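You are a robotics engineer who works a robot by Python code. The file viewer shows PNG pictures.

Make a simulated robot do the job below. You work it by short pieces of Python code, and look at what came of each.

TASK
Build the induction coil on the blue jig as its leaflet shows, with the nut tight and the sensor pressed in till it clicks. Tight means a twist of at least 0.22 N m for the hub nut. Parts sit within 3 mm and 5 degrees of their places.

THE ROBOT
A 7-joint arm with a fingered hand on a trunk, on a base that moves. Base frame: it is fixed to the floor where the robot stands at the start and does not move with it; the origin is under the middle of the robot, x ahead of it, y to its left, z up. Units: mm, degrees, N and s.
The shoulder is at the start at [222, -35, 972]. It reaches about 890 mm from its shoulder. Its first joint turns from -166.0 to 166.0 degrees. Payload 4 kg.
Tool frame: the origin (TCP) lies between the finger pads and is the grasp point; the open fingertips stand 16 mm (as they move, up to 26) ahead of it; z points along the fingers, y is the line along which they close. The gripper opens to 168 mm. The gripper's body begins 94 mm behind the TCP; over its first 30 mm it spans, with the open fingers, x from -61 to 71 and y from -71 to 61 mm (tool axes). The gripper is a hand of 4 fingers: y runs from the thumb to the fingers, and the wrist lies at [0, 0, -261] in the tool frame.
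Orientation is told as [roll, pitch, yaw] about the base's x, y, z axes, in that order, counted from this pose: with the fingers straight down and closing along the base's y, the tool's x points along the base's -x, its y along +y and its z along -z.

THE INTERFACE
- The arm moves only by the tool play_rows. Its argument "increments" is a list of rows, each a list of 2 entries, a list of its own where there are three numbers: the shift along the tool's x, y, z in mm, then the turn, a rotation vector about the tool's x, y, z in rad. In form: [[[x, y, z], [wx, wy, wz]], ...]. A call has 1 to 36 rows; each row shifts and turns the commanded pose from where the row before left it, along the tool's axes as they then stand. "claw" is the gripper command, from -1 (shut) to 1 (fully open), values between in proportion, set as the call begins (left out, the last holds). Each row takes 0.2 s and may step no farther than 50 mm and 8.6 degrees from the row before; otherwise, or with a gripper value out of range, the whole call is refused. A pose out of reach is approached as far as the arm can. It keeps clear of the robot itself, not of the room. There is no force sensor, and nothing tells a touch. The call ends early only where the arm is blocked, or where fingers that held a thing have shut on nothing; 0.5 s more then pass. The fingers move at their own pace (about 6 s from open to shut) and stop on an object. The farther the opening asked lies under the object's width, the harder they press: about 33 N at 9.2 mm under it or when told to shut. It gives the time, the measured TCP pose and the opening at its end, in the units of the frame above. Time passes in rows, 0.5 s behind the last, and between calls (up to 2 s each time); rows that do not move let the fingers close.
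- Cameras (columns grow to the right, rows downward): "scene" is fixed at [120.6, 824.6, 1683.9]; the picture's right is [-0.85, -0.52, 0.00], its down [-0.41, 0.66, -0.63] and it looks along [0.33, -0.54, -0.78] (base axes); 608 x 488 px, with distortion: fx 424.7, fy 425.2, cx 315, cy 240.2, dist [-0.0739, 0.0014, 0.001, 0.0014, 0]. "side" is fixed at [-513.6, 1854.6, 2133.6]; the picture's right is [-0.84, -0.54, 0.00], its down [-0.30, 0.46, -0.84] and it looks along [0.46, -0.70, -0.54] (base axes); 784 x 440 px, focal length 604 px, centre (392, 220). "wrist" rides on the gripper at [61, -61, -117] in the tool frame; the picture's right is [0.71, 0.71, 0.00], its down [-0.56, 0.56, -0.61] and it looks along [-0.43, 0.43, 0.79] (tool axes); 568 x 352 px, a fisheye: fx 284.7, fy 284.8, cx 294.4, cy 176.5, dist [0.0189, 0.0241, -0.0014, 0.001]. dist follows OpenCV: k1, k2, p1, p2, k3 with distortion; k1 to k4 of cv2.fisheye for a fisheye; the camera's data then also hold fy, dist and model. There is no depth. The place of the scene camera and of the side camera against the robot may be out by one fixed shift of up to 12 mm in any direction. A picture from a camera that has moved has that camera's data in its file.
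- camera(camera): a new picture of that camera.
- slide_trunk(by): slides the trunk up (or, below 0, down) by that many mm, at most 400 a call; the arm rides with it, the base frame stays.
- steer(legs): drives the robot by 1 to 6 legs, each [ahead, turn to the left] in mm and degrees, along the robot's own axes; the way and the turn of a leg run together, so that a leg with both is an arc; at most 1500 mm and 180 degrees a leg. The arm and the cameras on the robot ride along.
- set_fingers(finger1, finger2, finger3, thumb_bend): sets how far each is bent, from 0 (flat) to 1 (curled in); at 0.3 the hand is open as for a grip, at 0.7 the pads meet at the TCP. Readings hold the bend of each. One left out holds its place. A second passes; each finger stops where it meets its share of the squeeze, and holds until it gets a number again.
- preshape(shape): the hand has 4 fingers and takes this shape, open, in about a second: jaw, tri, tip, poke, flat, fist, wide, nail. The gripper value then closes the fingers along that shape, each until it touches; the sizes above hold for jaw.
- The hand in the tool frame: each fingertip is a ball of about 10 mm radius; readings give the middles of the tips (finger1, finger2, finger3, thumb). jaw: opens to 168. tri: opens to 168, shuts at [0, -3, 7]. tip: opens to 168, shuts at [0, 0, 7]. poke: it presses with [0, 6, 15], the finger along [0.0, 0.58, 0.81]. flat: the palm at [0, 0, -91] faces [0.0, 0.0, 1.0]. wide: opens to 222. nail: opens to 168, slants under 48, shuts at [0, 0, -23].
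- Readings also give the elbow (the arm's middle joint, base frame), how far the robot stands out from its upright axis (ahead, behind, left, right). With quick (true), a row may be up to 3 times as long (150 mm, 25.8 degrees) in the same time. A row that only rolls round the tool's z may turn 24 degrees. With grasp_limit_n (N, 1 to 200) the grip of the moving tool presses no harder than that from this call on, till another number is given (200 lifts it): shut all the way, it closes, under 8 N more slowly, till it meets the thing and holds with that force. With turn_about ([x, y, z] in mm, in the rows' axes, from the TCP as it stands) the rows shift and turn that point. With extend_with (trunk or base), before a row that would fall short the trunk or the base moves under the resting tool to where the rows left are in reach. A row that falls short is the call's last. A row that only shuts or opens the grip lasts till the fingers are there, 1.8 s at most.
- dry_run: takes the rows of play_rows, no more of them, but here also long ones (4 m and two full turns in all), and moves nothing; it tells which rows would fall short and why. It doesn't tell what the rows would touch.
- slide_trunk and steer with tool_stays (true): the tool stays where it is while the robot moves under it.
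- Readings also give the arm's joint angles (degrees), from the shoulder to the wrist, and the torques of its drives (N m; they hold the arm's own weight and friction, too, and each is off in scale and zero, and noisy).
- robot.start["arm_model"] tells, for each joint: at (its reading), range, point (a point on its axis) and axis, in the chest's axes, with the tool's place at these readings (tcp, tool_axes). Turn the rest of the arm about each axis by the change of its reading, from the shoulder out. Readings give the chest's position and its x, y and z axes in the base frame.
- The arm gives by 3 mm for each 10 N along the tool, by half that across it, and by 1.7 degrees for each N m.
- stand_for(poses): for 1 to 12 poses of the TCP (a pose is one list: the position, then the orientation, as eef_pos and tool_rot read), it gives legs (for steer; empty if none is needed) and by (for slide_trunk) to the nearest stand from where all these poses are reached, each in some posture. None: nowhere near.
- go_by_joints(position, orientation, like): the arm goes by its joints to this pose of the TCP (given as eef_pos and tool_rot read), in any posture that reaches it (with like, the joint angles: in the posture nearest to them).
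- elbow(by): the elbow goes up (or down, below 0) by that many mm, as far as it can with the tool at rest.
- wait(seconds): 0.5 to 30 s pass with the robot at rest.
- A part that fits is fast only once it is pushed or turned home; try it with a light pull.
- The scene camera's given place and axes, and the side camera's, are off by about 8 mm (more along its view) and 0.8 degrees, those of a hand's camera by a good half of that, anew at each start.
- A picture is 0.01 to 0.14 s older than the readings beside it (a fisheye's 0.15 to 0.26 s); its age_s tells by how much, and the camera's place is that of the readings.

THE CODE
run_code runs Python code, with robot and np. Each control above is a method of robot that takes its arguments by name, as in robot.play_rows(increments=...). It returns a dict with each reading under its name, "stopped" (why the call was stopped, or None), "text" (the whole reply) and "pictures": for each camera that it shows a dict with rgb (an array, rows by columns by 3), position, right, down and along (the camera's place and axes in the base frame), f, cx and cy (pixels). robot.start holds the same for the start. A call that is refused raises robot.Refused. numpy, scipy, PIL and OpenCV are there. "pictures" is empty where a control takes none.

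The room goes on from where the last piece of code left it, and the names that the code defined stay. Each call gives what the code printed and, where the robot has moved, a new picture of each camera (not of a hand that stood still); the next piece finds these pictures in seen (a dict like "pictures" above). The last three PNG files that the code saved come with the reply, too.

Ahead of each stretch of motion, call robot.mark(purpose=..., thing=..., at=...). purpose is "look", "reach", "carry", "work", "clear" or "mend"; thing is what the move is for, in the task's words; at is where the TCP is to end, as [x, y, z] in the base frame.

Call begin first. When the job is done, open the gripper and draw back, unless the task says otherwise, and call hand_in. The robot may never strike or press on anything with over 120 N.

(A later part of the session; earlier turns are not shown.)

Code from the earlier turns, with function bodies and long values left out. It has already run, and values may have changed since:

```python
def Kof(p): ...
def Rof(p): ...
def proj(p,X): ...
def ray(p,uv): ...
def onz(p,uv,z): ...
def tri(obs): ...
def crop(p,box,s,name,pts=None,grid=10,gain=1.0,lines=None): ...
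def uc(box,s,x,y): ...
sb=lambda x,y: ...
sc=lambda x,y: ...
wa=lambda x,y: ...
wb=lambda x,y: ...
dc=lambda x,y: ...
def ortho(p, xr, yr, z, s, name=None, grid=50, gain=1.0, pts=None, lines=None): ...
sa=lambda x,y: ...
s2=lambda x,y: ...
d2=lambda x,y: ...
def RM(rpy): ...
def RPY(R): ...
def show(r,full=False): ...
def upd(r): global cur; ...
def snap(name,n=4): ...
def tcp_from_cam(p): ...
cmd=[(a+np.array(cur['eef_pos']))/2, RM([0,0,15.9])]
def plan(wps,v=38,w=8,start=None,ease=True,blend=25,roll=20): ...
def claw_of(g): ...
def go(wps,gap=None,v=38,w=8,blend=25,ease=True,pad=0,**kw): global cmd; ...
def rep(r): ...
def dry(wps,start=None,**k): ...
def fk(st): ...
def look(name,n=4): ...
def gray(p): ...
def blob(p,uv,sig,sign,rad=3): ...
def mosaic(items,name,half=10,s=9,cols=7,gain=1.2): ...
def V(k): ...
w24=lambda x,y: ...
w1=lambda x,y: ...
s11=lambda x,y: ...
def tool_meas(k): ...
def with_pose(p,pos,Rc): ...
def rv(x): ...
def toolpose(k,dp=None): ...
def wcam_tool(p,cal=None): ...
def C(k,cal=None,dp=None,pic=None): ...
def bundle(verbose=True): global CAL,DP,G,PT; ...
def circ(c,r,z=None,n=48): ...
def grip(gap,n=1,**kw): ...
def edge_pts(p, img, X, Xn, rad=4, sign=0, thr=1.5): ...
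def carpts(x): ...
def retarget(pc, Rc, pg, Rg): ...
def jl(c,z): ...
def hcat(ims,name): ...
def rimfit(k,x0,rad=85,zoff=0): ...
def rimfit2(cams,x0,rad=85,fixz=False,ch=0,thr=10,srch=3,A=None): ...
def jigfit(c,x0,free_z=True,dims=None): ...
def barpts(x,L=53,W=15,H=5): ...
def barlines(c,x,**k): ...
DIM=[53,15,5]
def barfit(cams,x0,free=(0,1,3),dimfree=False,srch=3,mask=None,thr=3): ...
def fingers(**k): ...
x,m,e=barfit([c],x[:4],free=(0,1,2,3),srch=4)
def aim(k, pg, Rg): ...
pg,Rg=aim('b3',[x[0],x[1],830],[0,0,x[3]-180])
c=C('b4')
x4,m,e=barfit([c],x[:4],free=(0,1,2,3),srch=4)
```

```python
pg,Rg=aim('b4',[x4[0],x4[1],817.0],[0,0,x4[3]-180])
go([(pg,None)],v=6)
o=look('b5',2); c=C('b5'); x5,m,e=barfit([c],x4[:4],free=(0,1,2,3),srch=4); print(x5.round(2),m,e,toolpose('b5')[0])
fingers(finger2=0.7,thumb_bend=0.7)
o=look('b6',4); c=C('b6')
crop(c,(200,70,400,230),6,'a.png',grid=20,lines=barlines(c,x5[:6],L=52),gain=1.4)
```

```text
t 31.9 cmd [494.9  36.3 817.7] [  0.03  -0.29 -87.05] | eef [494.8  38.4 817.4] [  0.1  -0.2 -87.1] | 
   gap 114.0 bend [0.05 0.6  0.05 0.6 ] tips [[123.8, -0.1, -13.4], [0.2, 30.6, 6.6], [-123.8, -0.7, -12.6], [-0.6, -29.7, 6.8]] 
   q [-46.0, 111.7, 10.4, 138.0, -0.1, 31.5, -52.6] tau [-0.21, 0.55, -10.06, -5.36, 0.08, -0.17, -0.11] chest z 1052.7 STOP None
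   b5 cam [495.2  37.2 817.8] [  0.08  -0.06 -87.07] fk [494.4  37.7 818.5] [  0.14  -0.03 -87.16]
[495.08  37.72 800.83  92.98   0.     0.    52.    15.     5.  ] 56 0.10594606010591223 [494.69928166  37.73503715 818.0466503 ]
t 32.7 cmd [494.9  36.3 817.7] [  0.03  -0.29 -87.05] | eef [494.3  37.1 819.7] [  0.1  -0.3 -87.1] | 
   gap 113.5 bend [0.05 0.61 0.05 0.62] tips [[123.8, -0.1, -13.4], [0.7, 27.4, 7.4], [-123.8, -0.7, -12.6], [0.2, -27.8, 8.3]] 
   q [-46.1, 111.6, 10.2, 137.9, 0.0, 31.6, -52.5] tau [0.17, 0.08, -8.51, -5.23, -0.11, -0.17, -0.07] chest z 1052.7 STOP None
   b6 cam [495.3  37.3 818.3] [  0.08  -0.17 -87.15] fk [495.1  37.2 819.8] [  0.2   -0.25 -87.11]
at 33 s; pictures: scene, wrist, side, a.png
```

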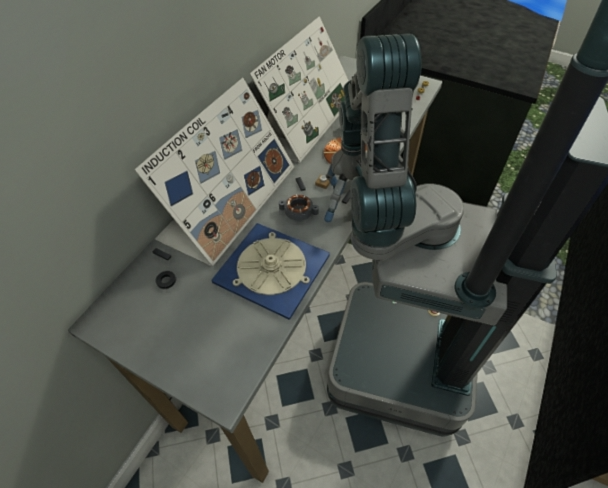

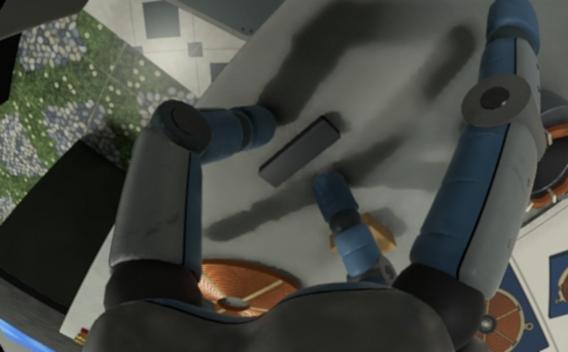

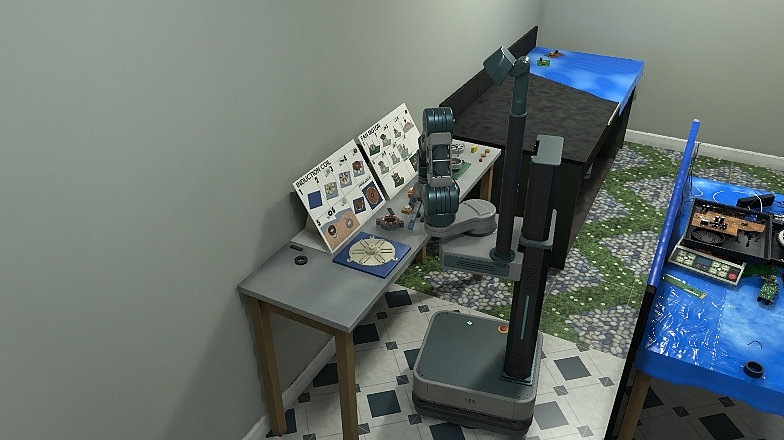

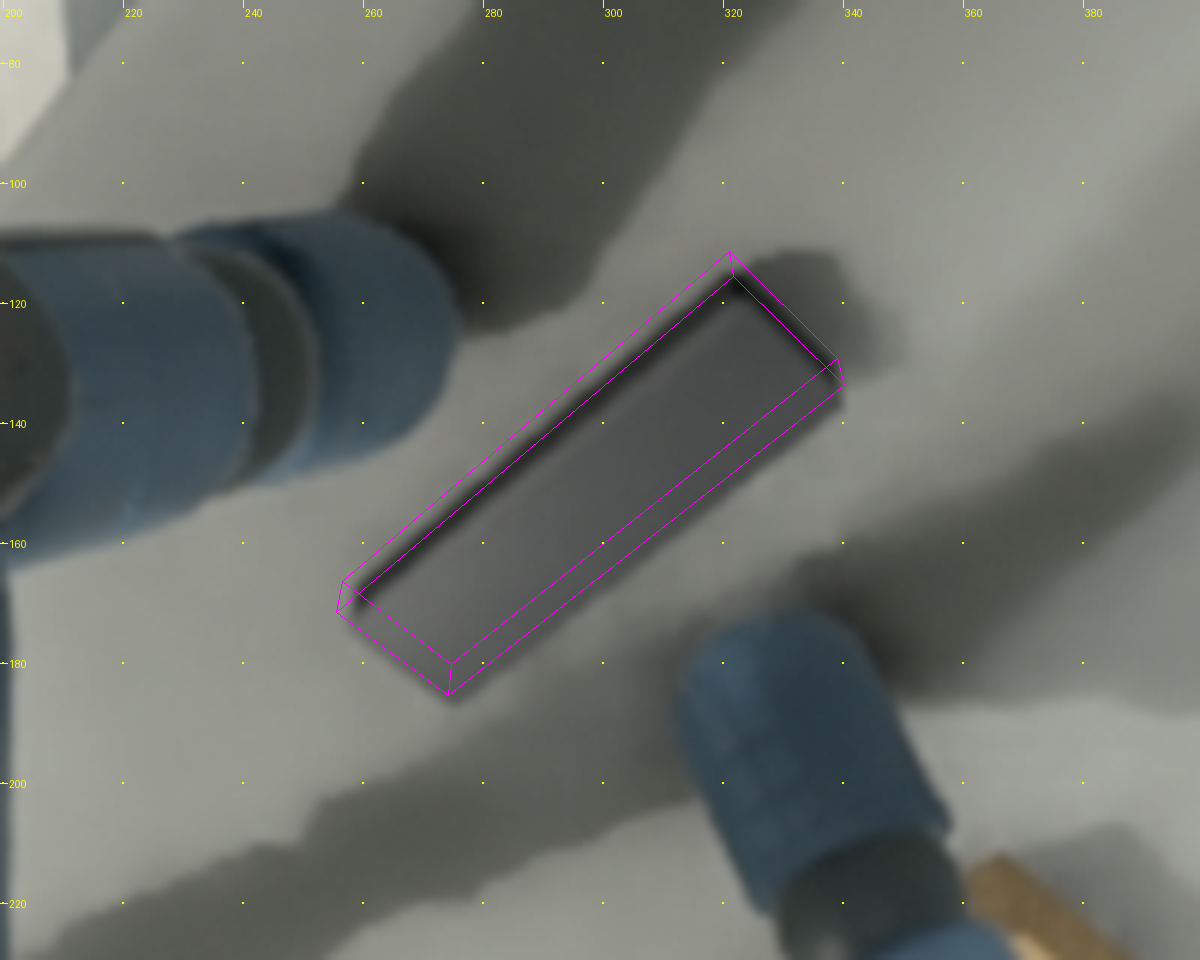

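```python
go([(cmd[0]+[0,0,1.8],None)],v=1,pad=2)
o=look('b7',4); c=C('b7')
crop(c,(200,70,400,230),6,'a.png',grid=20,gain=1.4)
```

```text
t 33.8 cmd [494.9  36.3 819.5] [  0.03  -0.29 -87.05] | eef [494.4  37.1 819.8] [  0.1  -0.3 -87.1] | 
   gap 113.3 bend [0.05 0.62 0.05 0.63] tips [[123.8, -0.1, -13.4], [0.0, 26.1, 8.4], [-123.8, -0.7, -12.6], [0.3, -27.2, 7.9]] 
   q [-46.0, 111.6, 10.2, 137.9, -0.1, 31.6, -52.5] tau [0.11, 0.19, -9.81, -6.07, -0.08, -0.08, -0.09] chest z 1052.6 STOP None
   b7 cam [495.5  37.4 818.4] [  0.11  -0.14 -87.14] fk [495.6  37.  819.6] [  0.26  -0.19 -87.16]
at 34 s; pictures: scene, wrist, side, a.png
```

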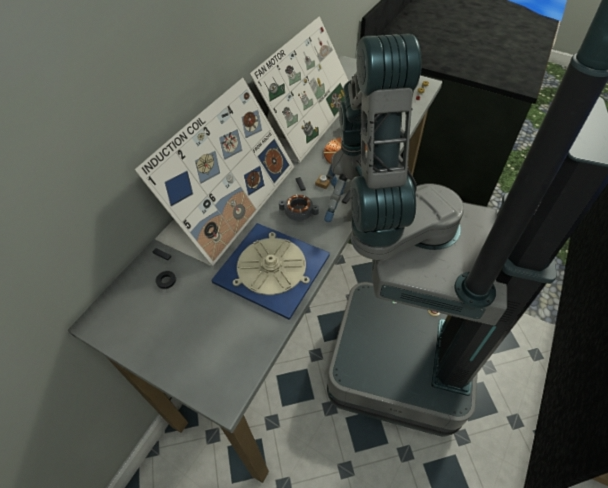

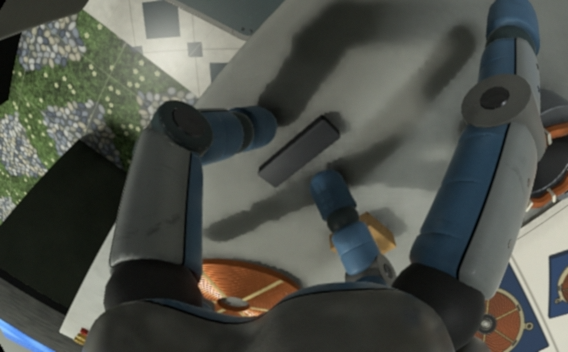

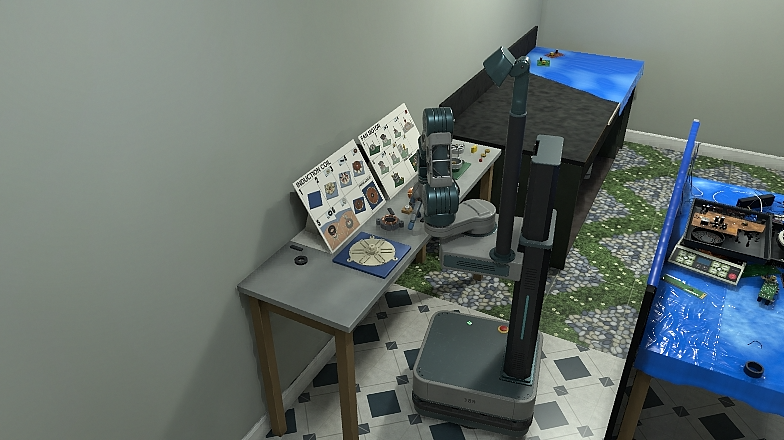

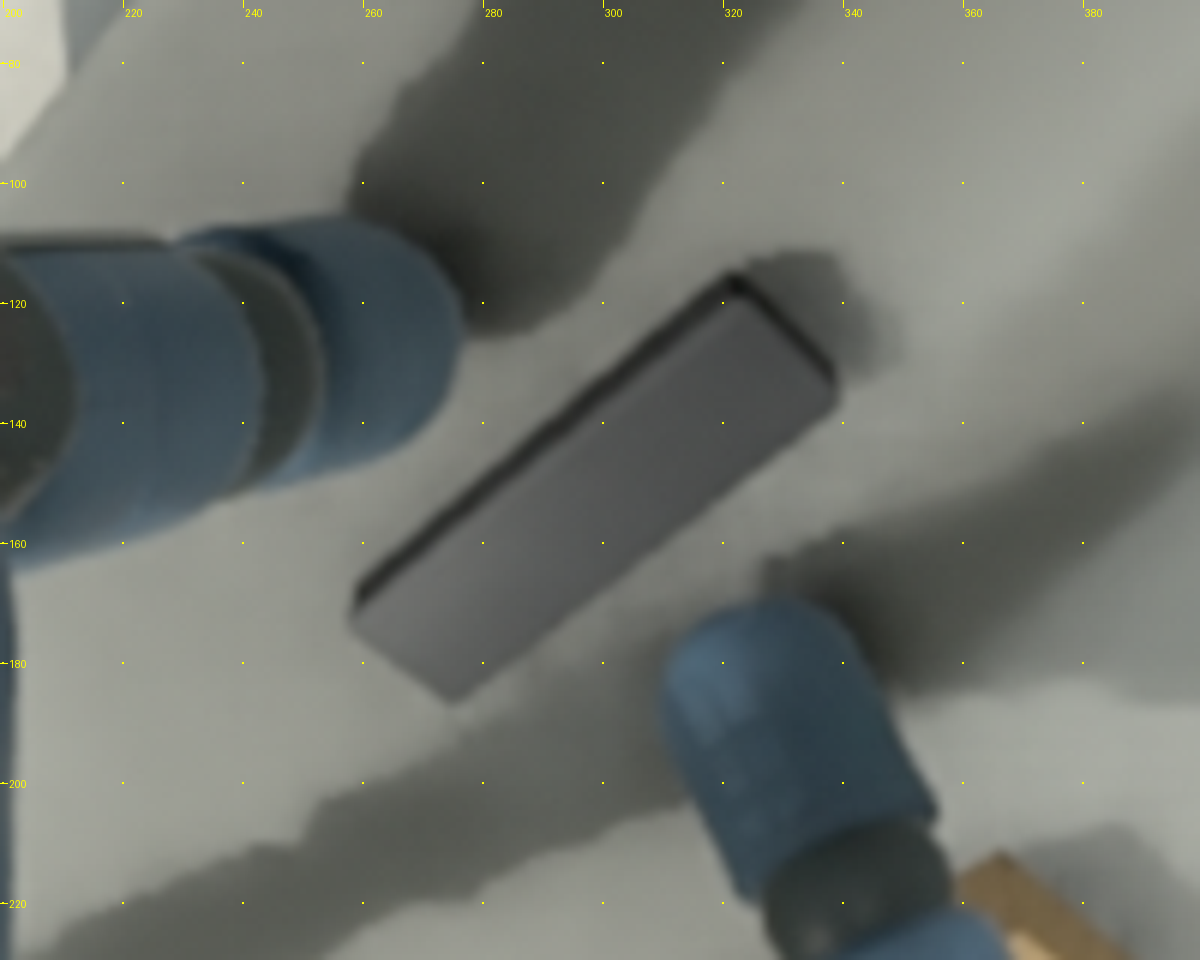

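```python
fingers(finger2=0.7,thumb_bend=0.7)
o=look('b8',4); c=C('b8')
crop(c,(200,70,400,230),6,'a.png',grid=20,gain=1.4)
```

```text
t 35.1 cmd [494.9  36.3 819.5] [  0.03  -0.29 -87.05] | eef [494.4  37.1 819.5] [  0.   -0.3 -87.1] | 
   gap 112.1 bend [0.05 0.65 0.05 0.68] tips [[123.8, -0.1, -13.4], [0.1, 19.5, 8.1], [-123.8, -0.7, -12.6], [-0.4, -18.2, 9.3]] 
   q [-45.9, 111.5, 10.1, 137.7, 0.0, 32.0, -52.6] tau [0.07, -0.12, -9.69, -5.98, -0.42, -0.34, -0.1] chest z 1052.6 STOP None
   b8 cam [494.7  36.  819.1] [  0.    -0.11 -87.17] fk [495.5  36.4 820.8] [  0.14  -0.16 -87.11]
at 35 s; pictures: scene, wrist, side, a.png
```

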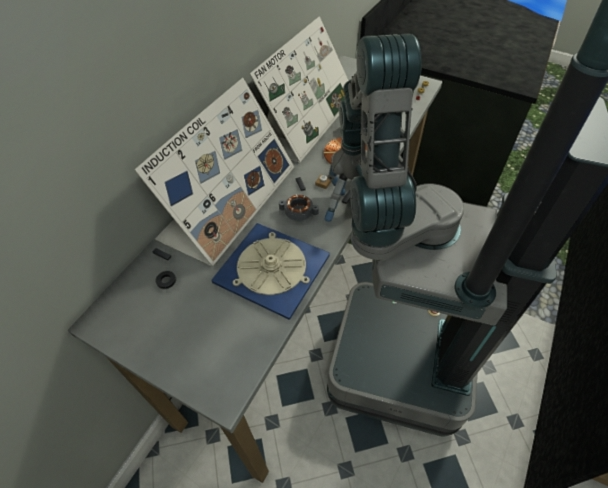

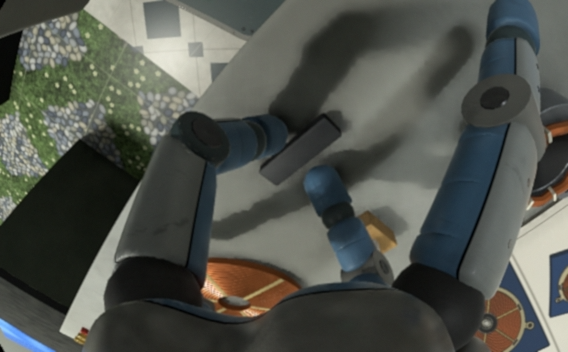

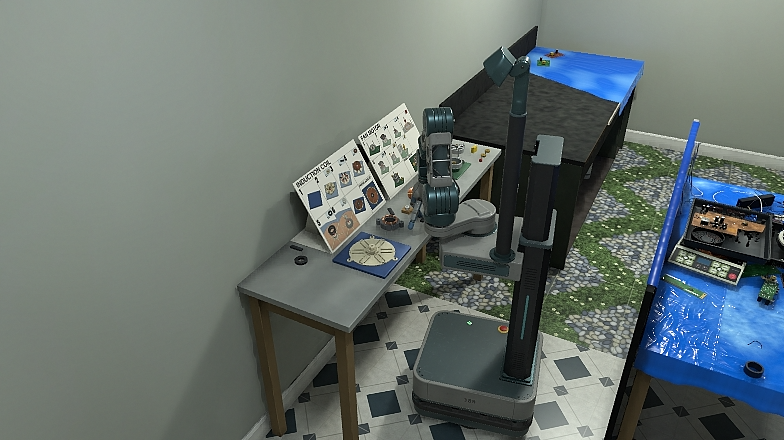

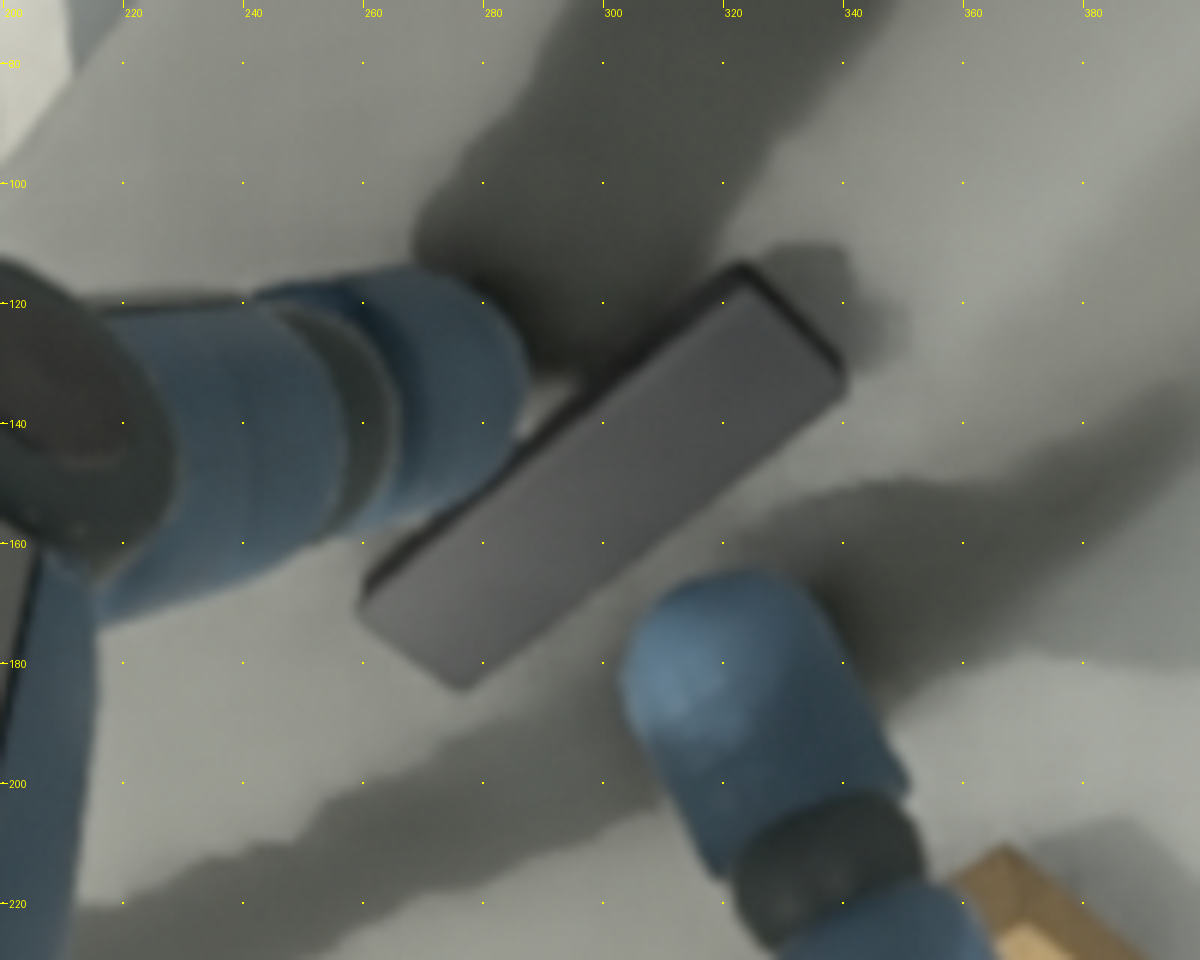

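```python
fingers(finger2=0.73,thumb_bend=0.73)
o=look('b9',4); c=C('b9')
crop(c,(200,70,400,230),6,'a.png',grid=20,gain=1.4)
```

```text
t 36.1 cmd [494.9  36.3 819.5] [  0.03  -0.29 -87.05] | eef [494.5  37.3 821.6] [  0.5  -0.2 -87.2] | 
   gap 110.2 bend [0.05 0.65 0.05 0.76] tips [[123.8, -0.1, -13.4], [-0.1, 19.8, 8.4], [-123.8, -0.7, -12.6], [-0.6, -3.4, 2.0]] 
   q [-46.0, 111.7, 9.9, 137.8, -0.2, 32.0, -52.7] tau [0.19, 0.53, -8.77, -5.16, -0.04, -0.05, -0.1] chest z 1052.7 STOP None
   b9 cam [495.4  36.8 821.1] [  0.37  -0.24 -86.98] fk [495.6  37.  821.5] [  0.33  -0.14 -87.  ]
at 36 s; pictures: scene, wrist, side, a.png
```

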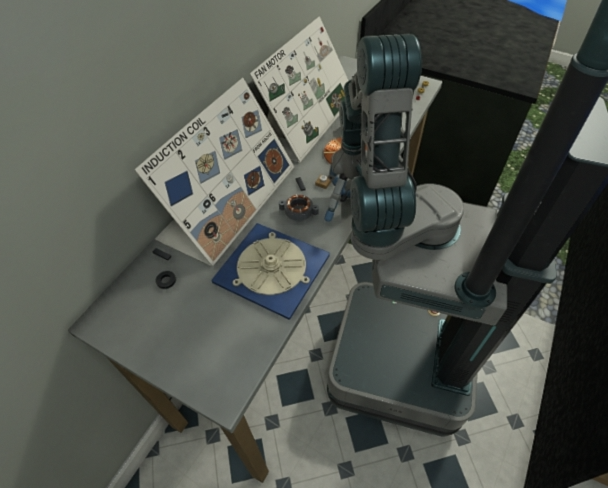

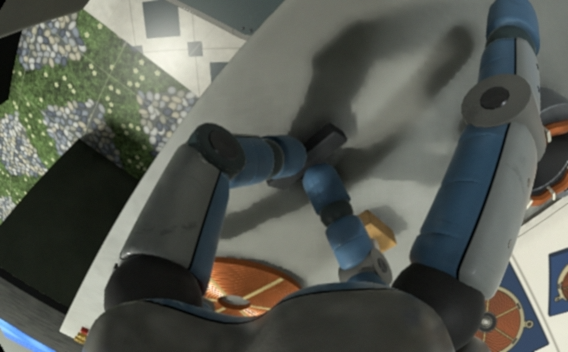

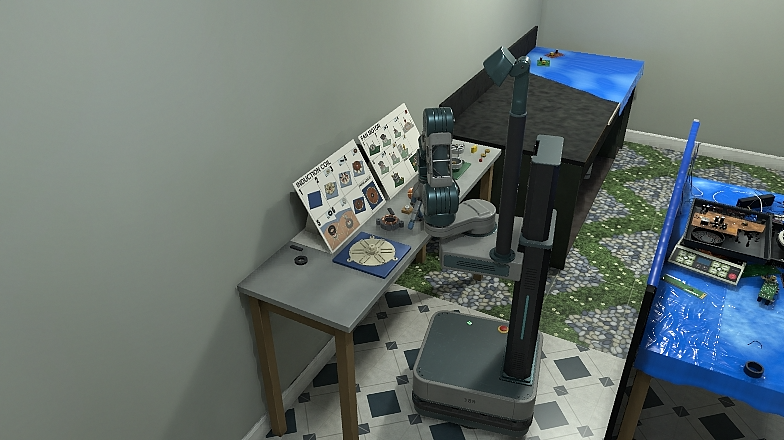

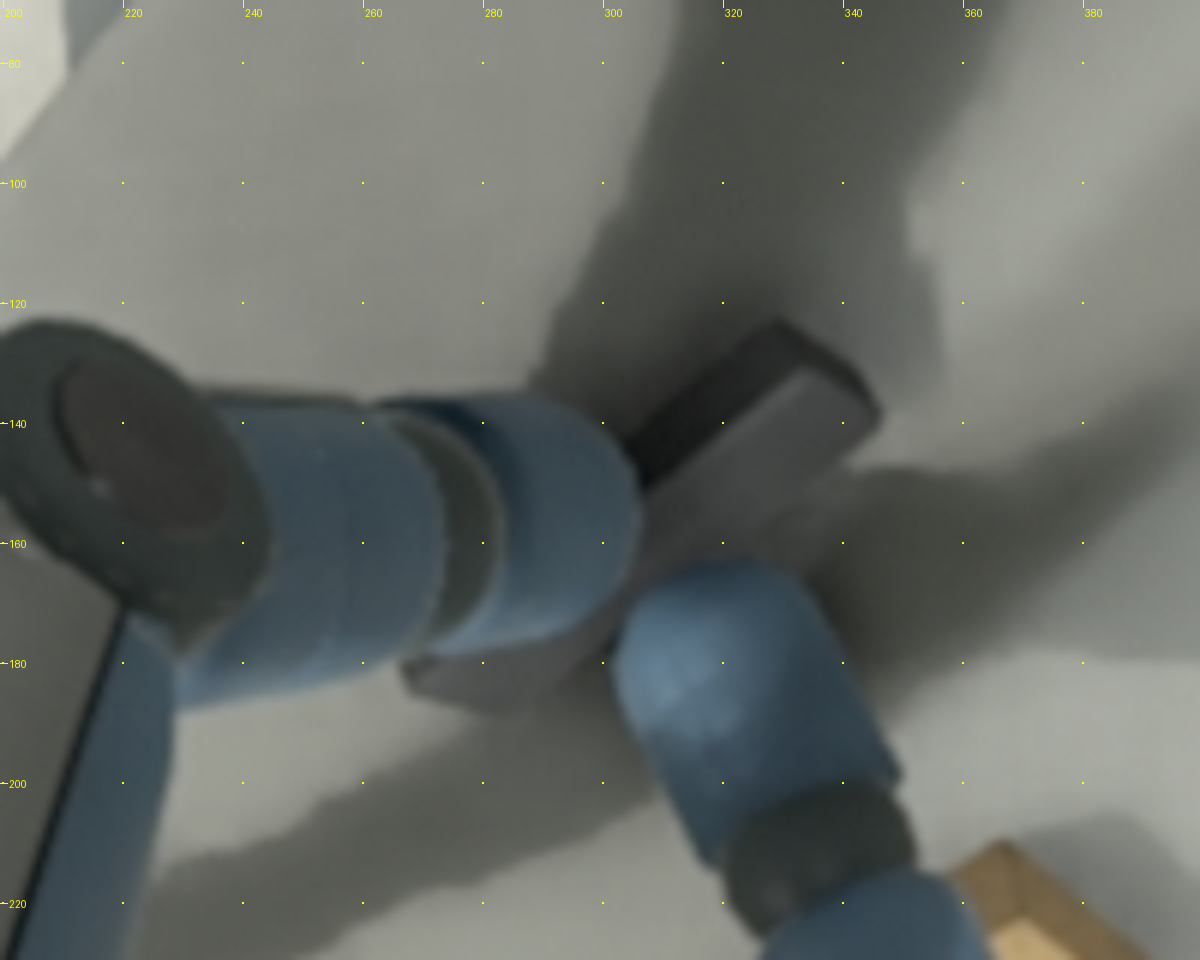

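```python
robot.mark(purpose='mend',thing='ferrite bar',at=[500,37.5,819])
fingers(finger2=0.6,thumb_bend=0.6)
o=look('b10',4); c=C('b10')
x6,m,e=barfit([c],x5[:4]+[4,0,0,0],free=(0,1,2,3),srch=8); print(x6.round(2),m,e,toolpose('b10')[0])
crop(c,(200,70,400,230),6,'a.png',grid=20,gain=1.4,lines=barlines(c,x6[:6],L=52))
```

```text
t 37.4 cmd [494.9  36.3 819.5] [  0.03  -0.29 -87.05] | eef [495.6  36.5 819.7] [  0.2  -0.1 -87.1] | 
   gap 110.5 bend [0.05 0.62 0.05 0.66] tips [[123.8, -0.1, -13.4], [-0.4, 24.9, 7.8], [-123.8, -0.7, -12.6], [0.1, -12.8, 3.8]] 
   q [-45.9, 111.7, 10.1, 137.9, -0.1, 31.8, -52.6] tau [0.21, 0.14, -9.91, -6.17, 0.01, -0.06, -0.1] chest z 1052.6 STOP None
   b10 cam [494.6  35.8 819.6] [  0.16  -0.06 -87.2 ] fk [494.8  36.7 820.1] [  0.19  -0.11 -87.26]
[510.22  32.34 778.37  94.01   0.     0.    52.    15.     5.  ] 16 0.5074445641251232 [494.9746738   36.43461461 819.8693717 ]
at 38 s; pictures: scene, wrist, side, a.png
```

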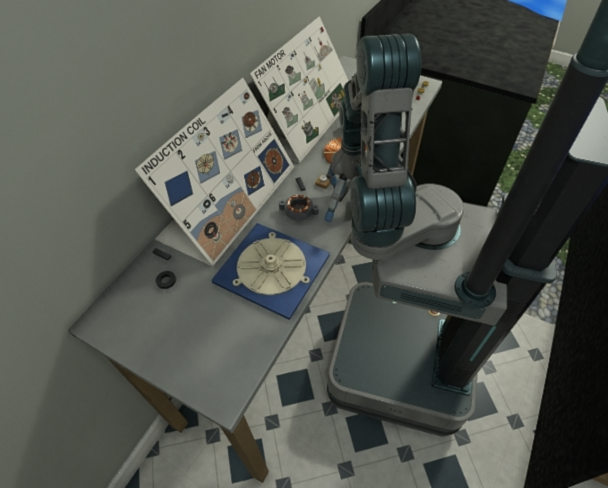

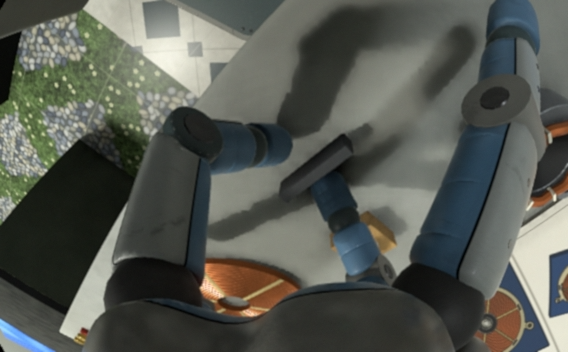

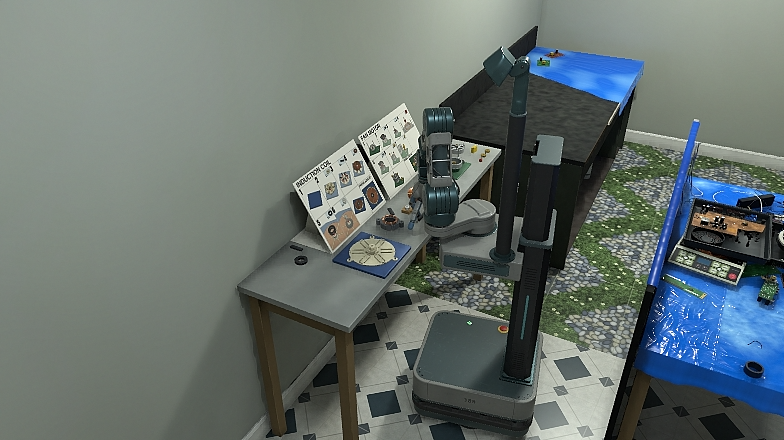

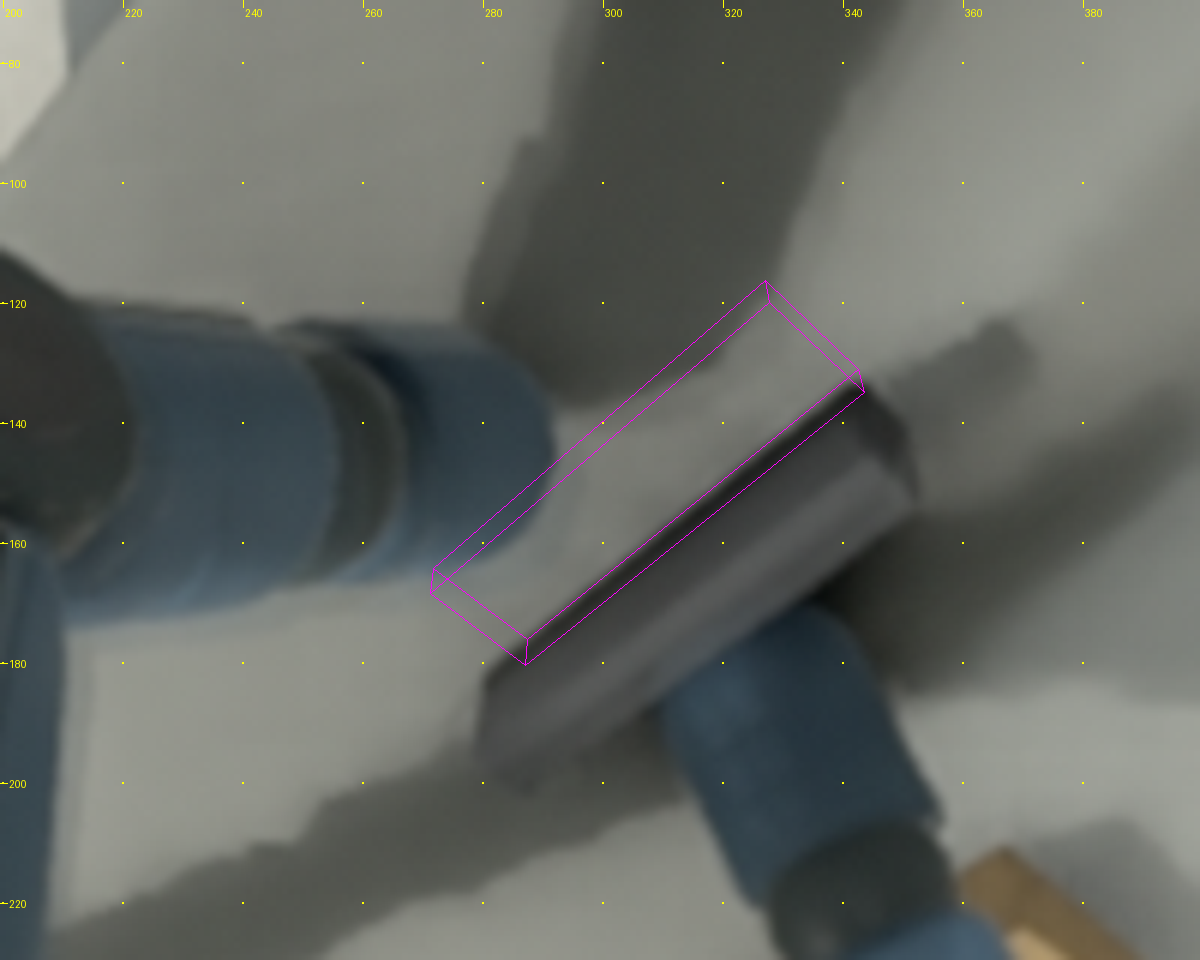

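```python
r=upd(robot.wait(seconds=0.8)); rep(r)
o=look('b11',4); c=C('b11')
crop(c,(200,70,400,230),6,'a.png',grid=20,gain=1.4)
```

```text
t 38.5 cmd [494.9  36.3 819.5] [  0.03  -0.29 -87.05] | eef [495.7  36.4 819.8] [  0.2  -0.2 -87.1] | 
   gap 114.1 bend [0.05 0.59 0.05 0.6 ] tips [[123.8, -0.1, -13.4], [-0.3, 31.3, 7.1], [-123.8, -0.7, -12.6], [0.2, -31.0, 6.7]] 
   q [-45.9, 111.6, 10.1, 137.8, -0.1, 31.8, -52.6] tau [0.21, 0.18, -10.31, -6.15, -0.08, -0.04, -0.09] chest z 1052.6 STOP None
   b11 cam [494.7  35.7 819.8] [  0.17  -0.07 -87.2 ] fk [495.7  36.4 820.4] [  0.26  -0.19 -87.16]
at 39 s; pictures: scene, wrist, side, a.png
```

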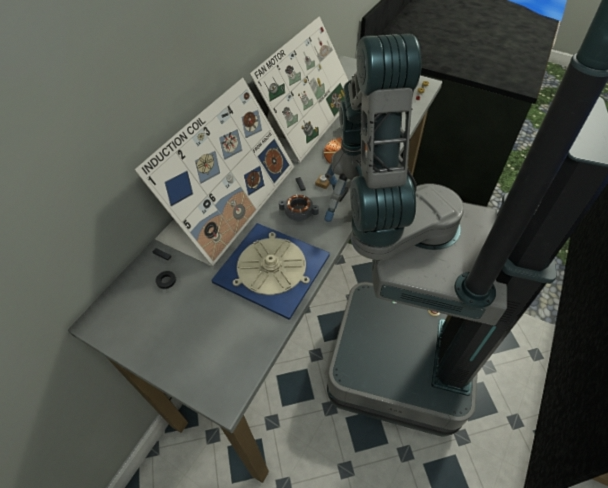

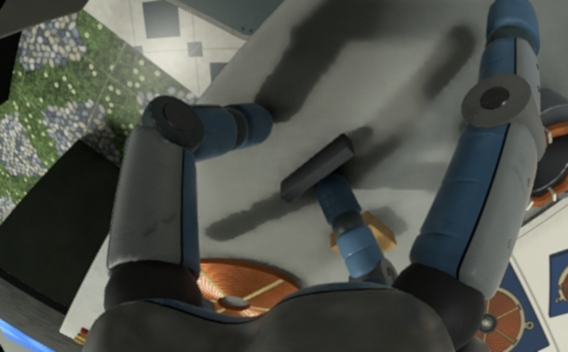

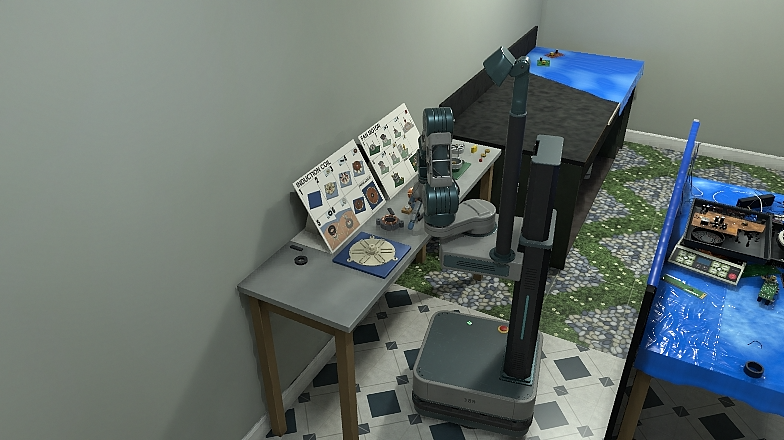

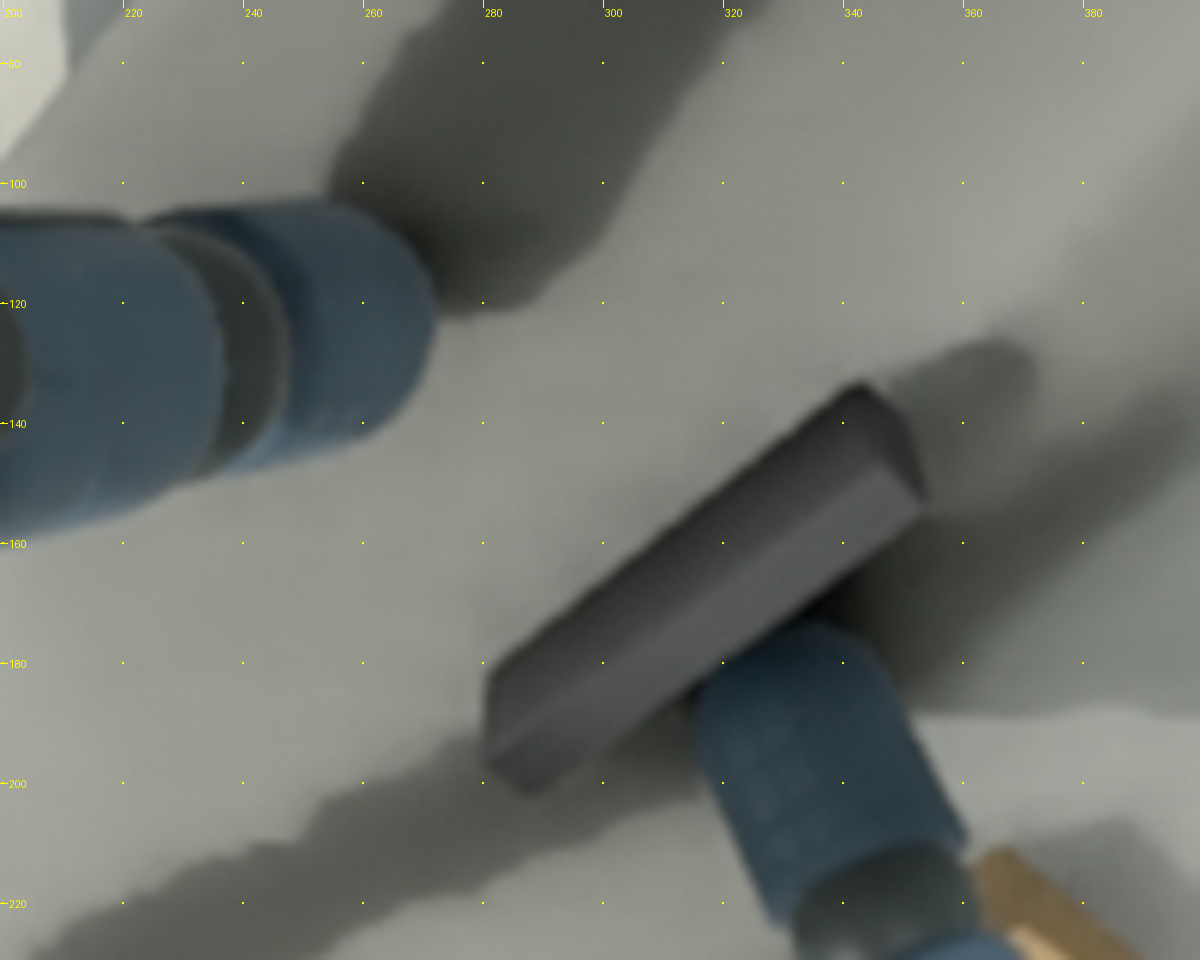

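```python
DIM[:]=[52,5,15]
x6,m,e=barfit([c],[508.5,38,801,93],free=(0,1,2,3),srch=6,dimfree=[7]); print(x6.round(2),m,e,toolpose('b11')[0])
DIM[:]=[52,15,5]
p,R=toolpose('b11'); print(R.T@(x6[:3]-p))
yb=(R.T@(x6[:3]-p))[1]; d=21-(yb+2.5)+7.5; print(d)
assert 8<d<17
go([(cmd[0]+[0,0,4]-R[:,1]*3,None),(cmd[0]+[0,0,4.5]-R[:,1]*d,None)],v=4,pad=1)
o=look('b12',4); c=C('b12')
crop(c,(200,70,400,230),6,'a.png',grid=20,gain=1.4)
```

```text
[513.16  36.92 796.8   93.34   0.     0.    52.     9.07  15.  ] 48 0.10219885153358305 [495.45095785  36.20858558 820.08207842]
[-0.10549237 17.64135048 23.34945394]
8.358649522146383
t 39.8 cmd [486.5  35.8 824. ] [  0.03  -0.29 -87.05] | eef [488.   35.8 822.5] [  0.3  -0.2 -87.1] | 
   gap 114.1 bend [0.05 0.6  0.05 0.6 ] tips [[123.8, -0.1, -13.4], [0.0, 30.3, 6.9], [-123.8, -0.7, -12.6], [0.2, -31.0, 6.7]] 
   q [-46.1, 113.2, 8.6, 138.8, -0.2, 32.3, -54.0] tau [0.27, 0.08, -10.0, -6.08, 0.03, -0.04, -0.09] chest z 1052.6 STOP None
   b12 cam [487.8  37.8 822.8] [  0.2   -0.14 -87.22] fk [487.7  36.5 824. ] [  0.32  -0.15 -87.1 ]
at 40 s; pictures: scene, wrist, side, a.png
```

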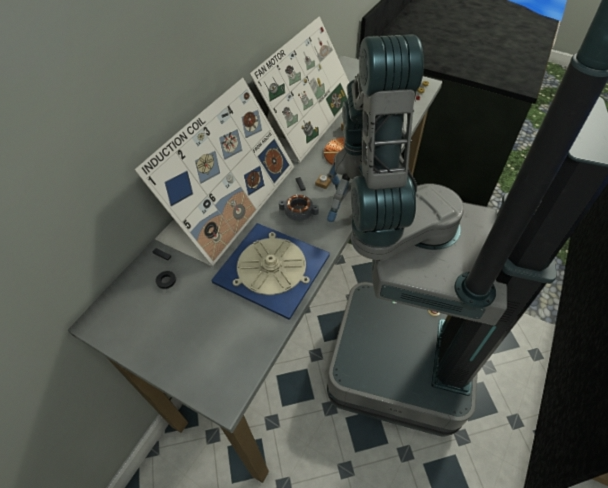

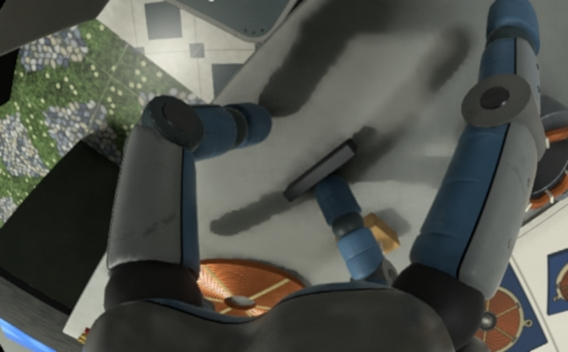

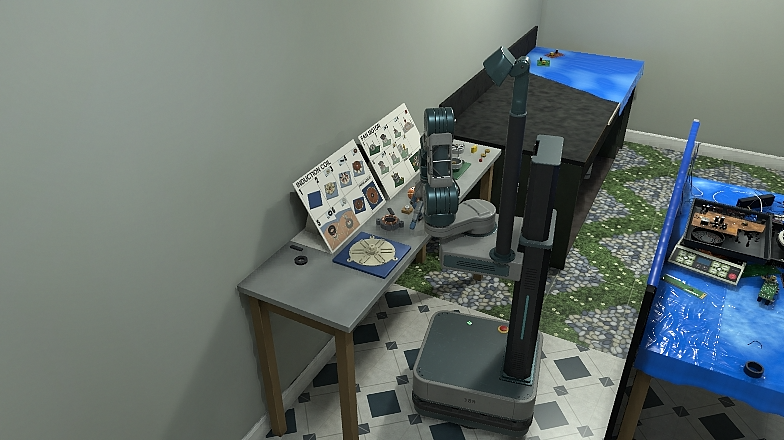

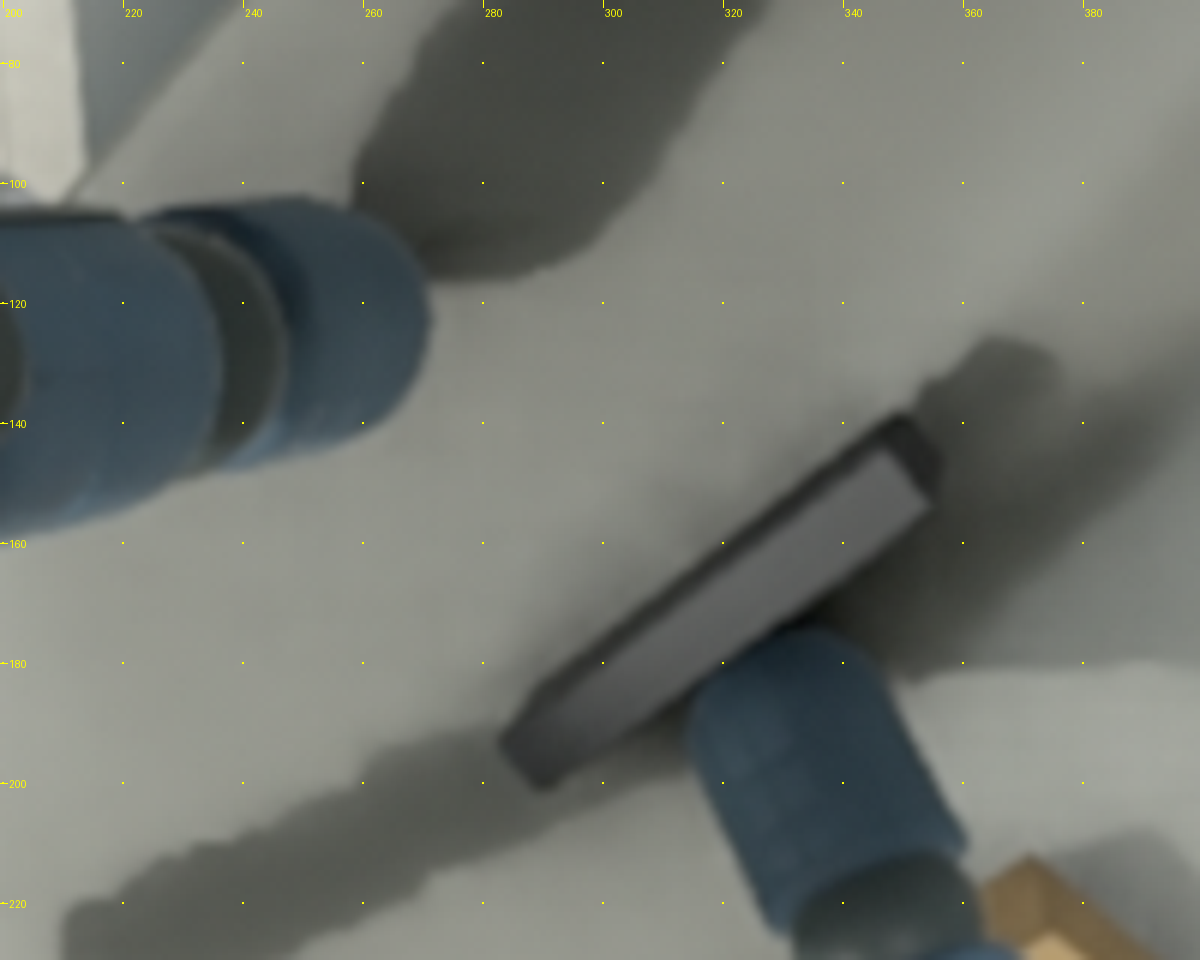

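```python
go([(cmd[0]+[0,0,0.5]-R[:,1]*6,None)],v=3,pad=1)
o=look('b13',4); c=C('b13')
x6,m,e=barfit([c],[495,38,801,93],free=(0,1,2,3),srch=10); print(x6.round(2),m,e,toolpose('b13')[0])
crop(c,(200,70,400,230),6,'a.png',grid=20,gain=1.4,lines=barlines(c,x6[:6],L=52))
```

```text
t 40.9 cmd [480.5  35.5 824.5] [  0.03  -0.29 -87.05] | eef [480.5  35.7 824.7] [  0.3  -0.2 -87.1] | 
   gap 114.1 bend [0.05 0.6  0.05 0.6 ] tips [[123.8, -0.1, -13.4], [0.0, 30.3, 6.9], [-123.8, -0.7, -12.6], [0.2, -31.0, 6.7]] 
   q [-46.1, 114.3, 7.9, 139.5, -0.2, 32.3, -55.1] tau [0.27, -0.12, -9.3, -6.45, 0.04, 0.04, -0.07] chest z 1052.6 STOP None
   b13 cam [480.6  35.2 826.5] [  0.26  -0.18 -87.16] fk [481.9  35.8 824.9] [  0.32  -0.15 -87.1 ]
[499.53  37.62 802.48  93.71   0.     0.    52.    15.     5.  ] 40 0.17112567642641469 [481.20926117  35.61743121 825.2519444 ]
at 41 s; pictures: scene, wrist, side, a.png
```

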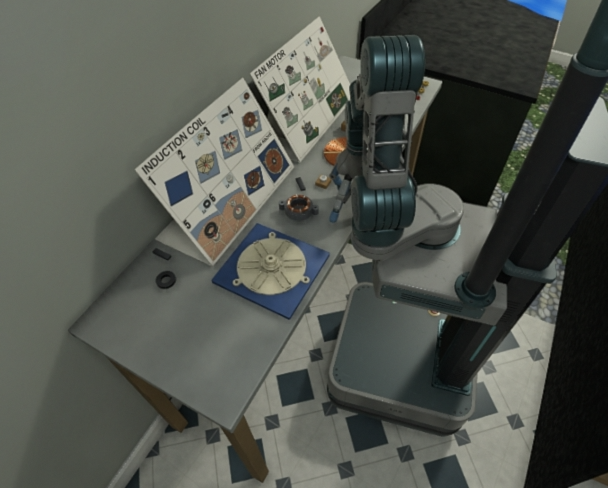

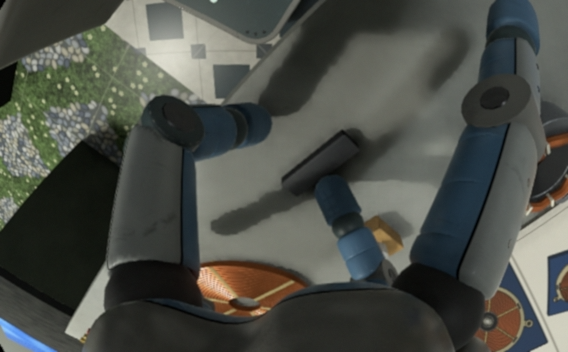

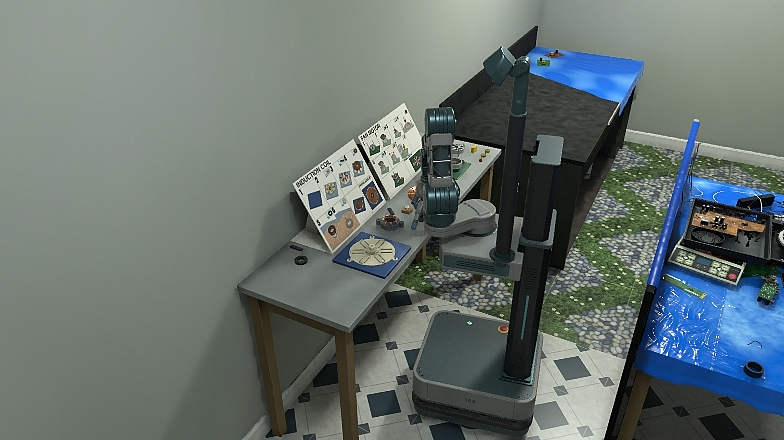

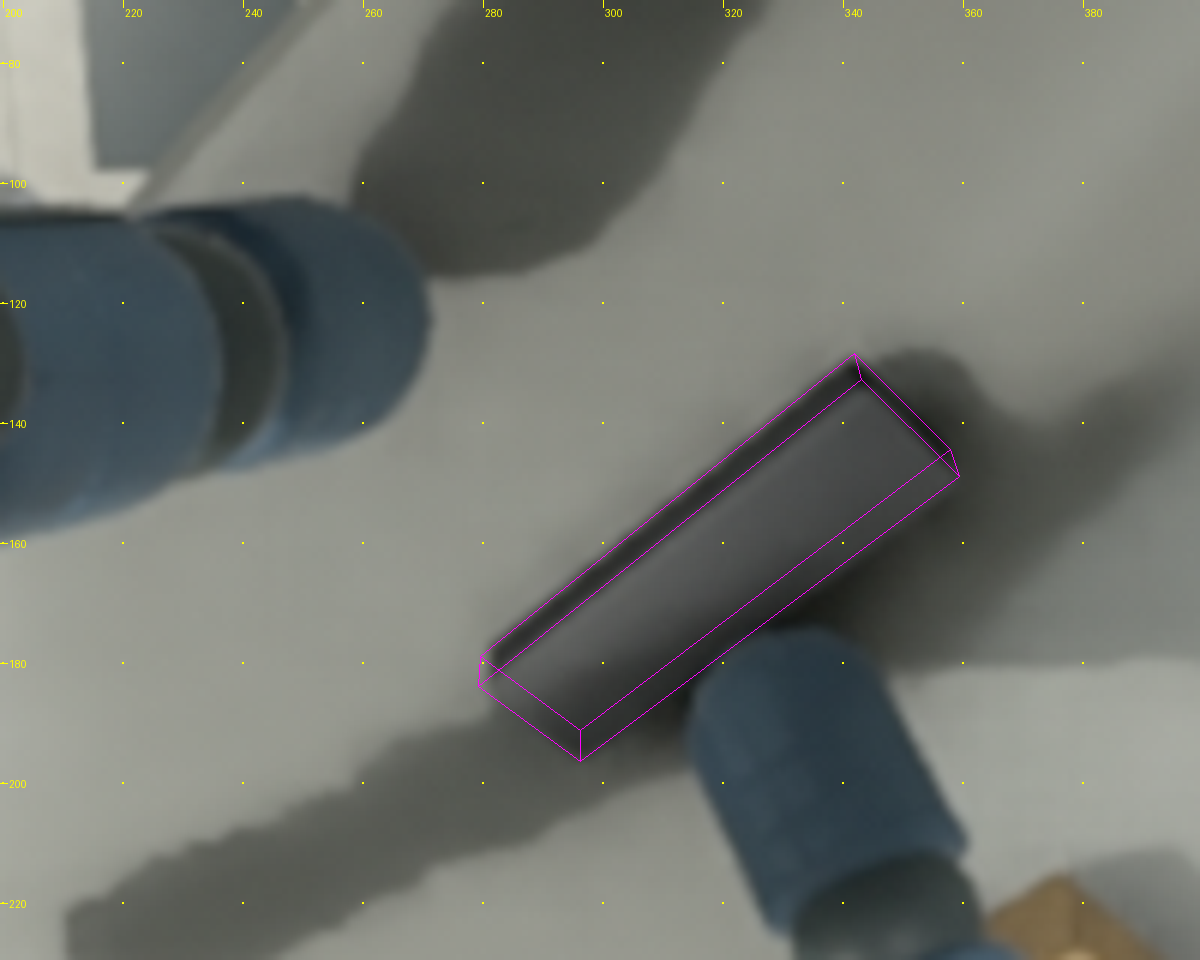

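```python
c=C('b11'); print(np.linalg.norm(np.diff(onz(c,[(346,145.8),(354,154.5)],816),axis=0)),np.linalg.norm(np.diff(onz(c,[(346,145.8),(280,196)],816),axis=0)))
robot.mark(purpose='reach',thing='ferrite bar',at=[500,37.5,819.5])
go([([497,36.7,824.5],None),([499.5,36.8,819.4],[0.03,-0.29,-86.6])],v=7,blend=4)
o=look('b14',2); c=C('b14')
x6,m,e=barfit([c],[500,37.5,801,93.5],free=(0,1,2,3),srch=6); p,R=toolpose('b14'); print(x6.round(2),m,e,R.T@(x6[:3]-p))
fingers(finger2=0.7,thumb_bend=0.7)
o=look('b15',4); c=C('b15')
crop(c,(200,70,400,230),6,'a.png',grid=20,gain=1.4)
```

```text
7.1997931163443525 49.395029909512864
t 42.3 cmd [499.5  36.8 819.4] [  0.03  -0.29 -86.6 ] | eef [499.4  37.8 817.9] [  0.1  -0.2 -86.6] | 
   gap 114.1 bend [0.05 0.6  0.05 0.6 ] tips [[123.8, -0.1, -13.4], [0.0, 30.3, 6.9], [-123.8, -0.7, -12.6], [0.2, -31.0, 6.7]] 
   q [-45.5, 110.4, 10.6, 137.4, 0.0, 31.8, -52.4] tau [-0.32, 0.61, -10.22, -5.86, -0.15, -0.14, -0.05] chest z 1052.6 STOP None
   b14 cam [499.8  38.3 819.4] [  0.04  -0.14 -86.64] fk [500.   36.9 819.3] [  0.13  -0.16 -86.61]
[499.93  38.41 800.99  93.5    0.     0.    52.    15.     5.  ] 56 0.10854453986990778 [ 0.98443658  0.14366855 17.99848157]
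t 43.5 cmd [499.5  36.8 819.4] [  0.03  -0.29 -86.6 ] | eef [498.8  37.5 821.1] [ -0.3  -0.3 -86.7] | 
   gap 112.8 bend [0.05 0.62 0.05 0.66] tips [[123.8, -0.1, -13.4], [0.4, 25.7, 7.9], [-123.8, -0.7, -12.6], [0.0, -24.0, 9.9]] 
   q [-45.6, 110.2, 10.3, 137.3, 0.4, 32.5, -52.3] tau [0.15, -0.85, -8.52, -6.2, -0.72, -0.76, -0.08] chest z 1052.7 STOP None
   b15 cam [498.3  36.8 821.6] [ -0.29  -0.09 -86.68] fk [498.2  37.4 821.3] [ -0.3   -0.13 -86.62]
at 43 s; pictures: scene, wrist, side, a.png
```

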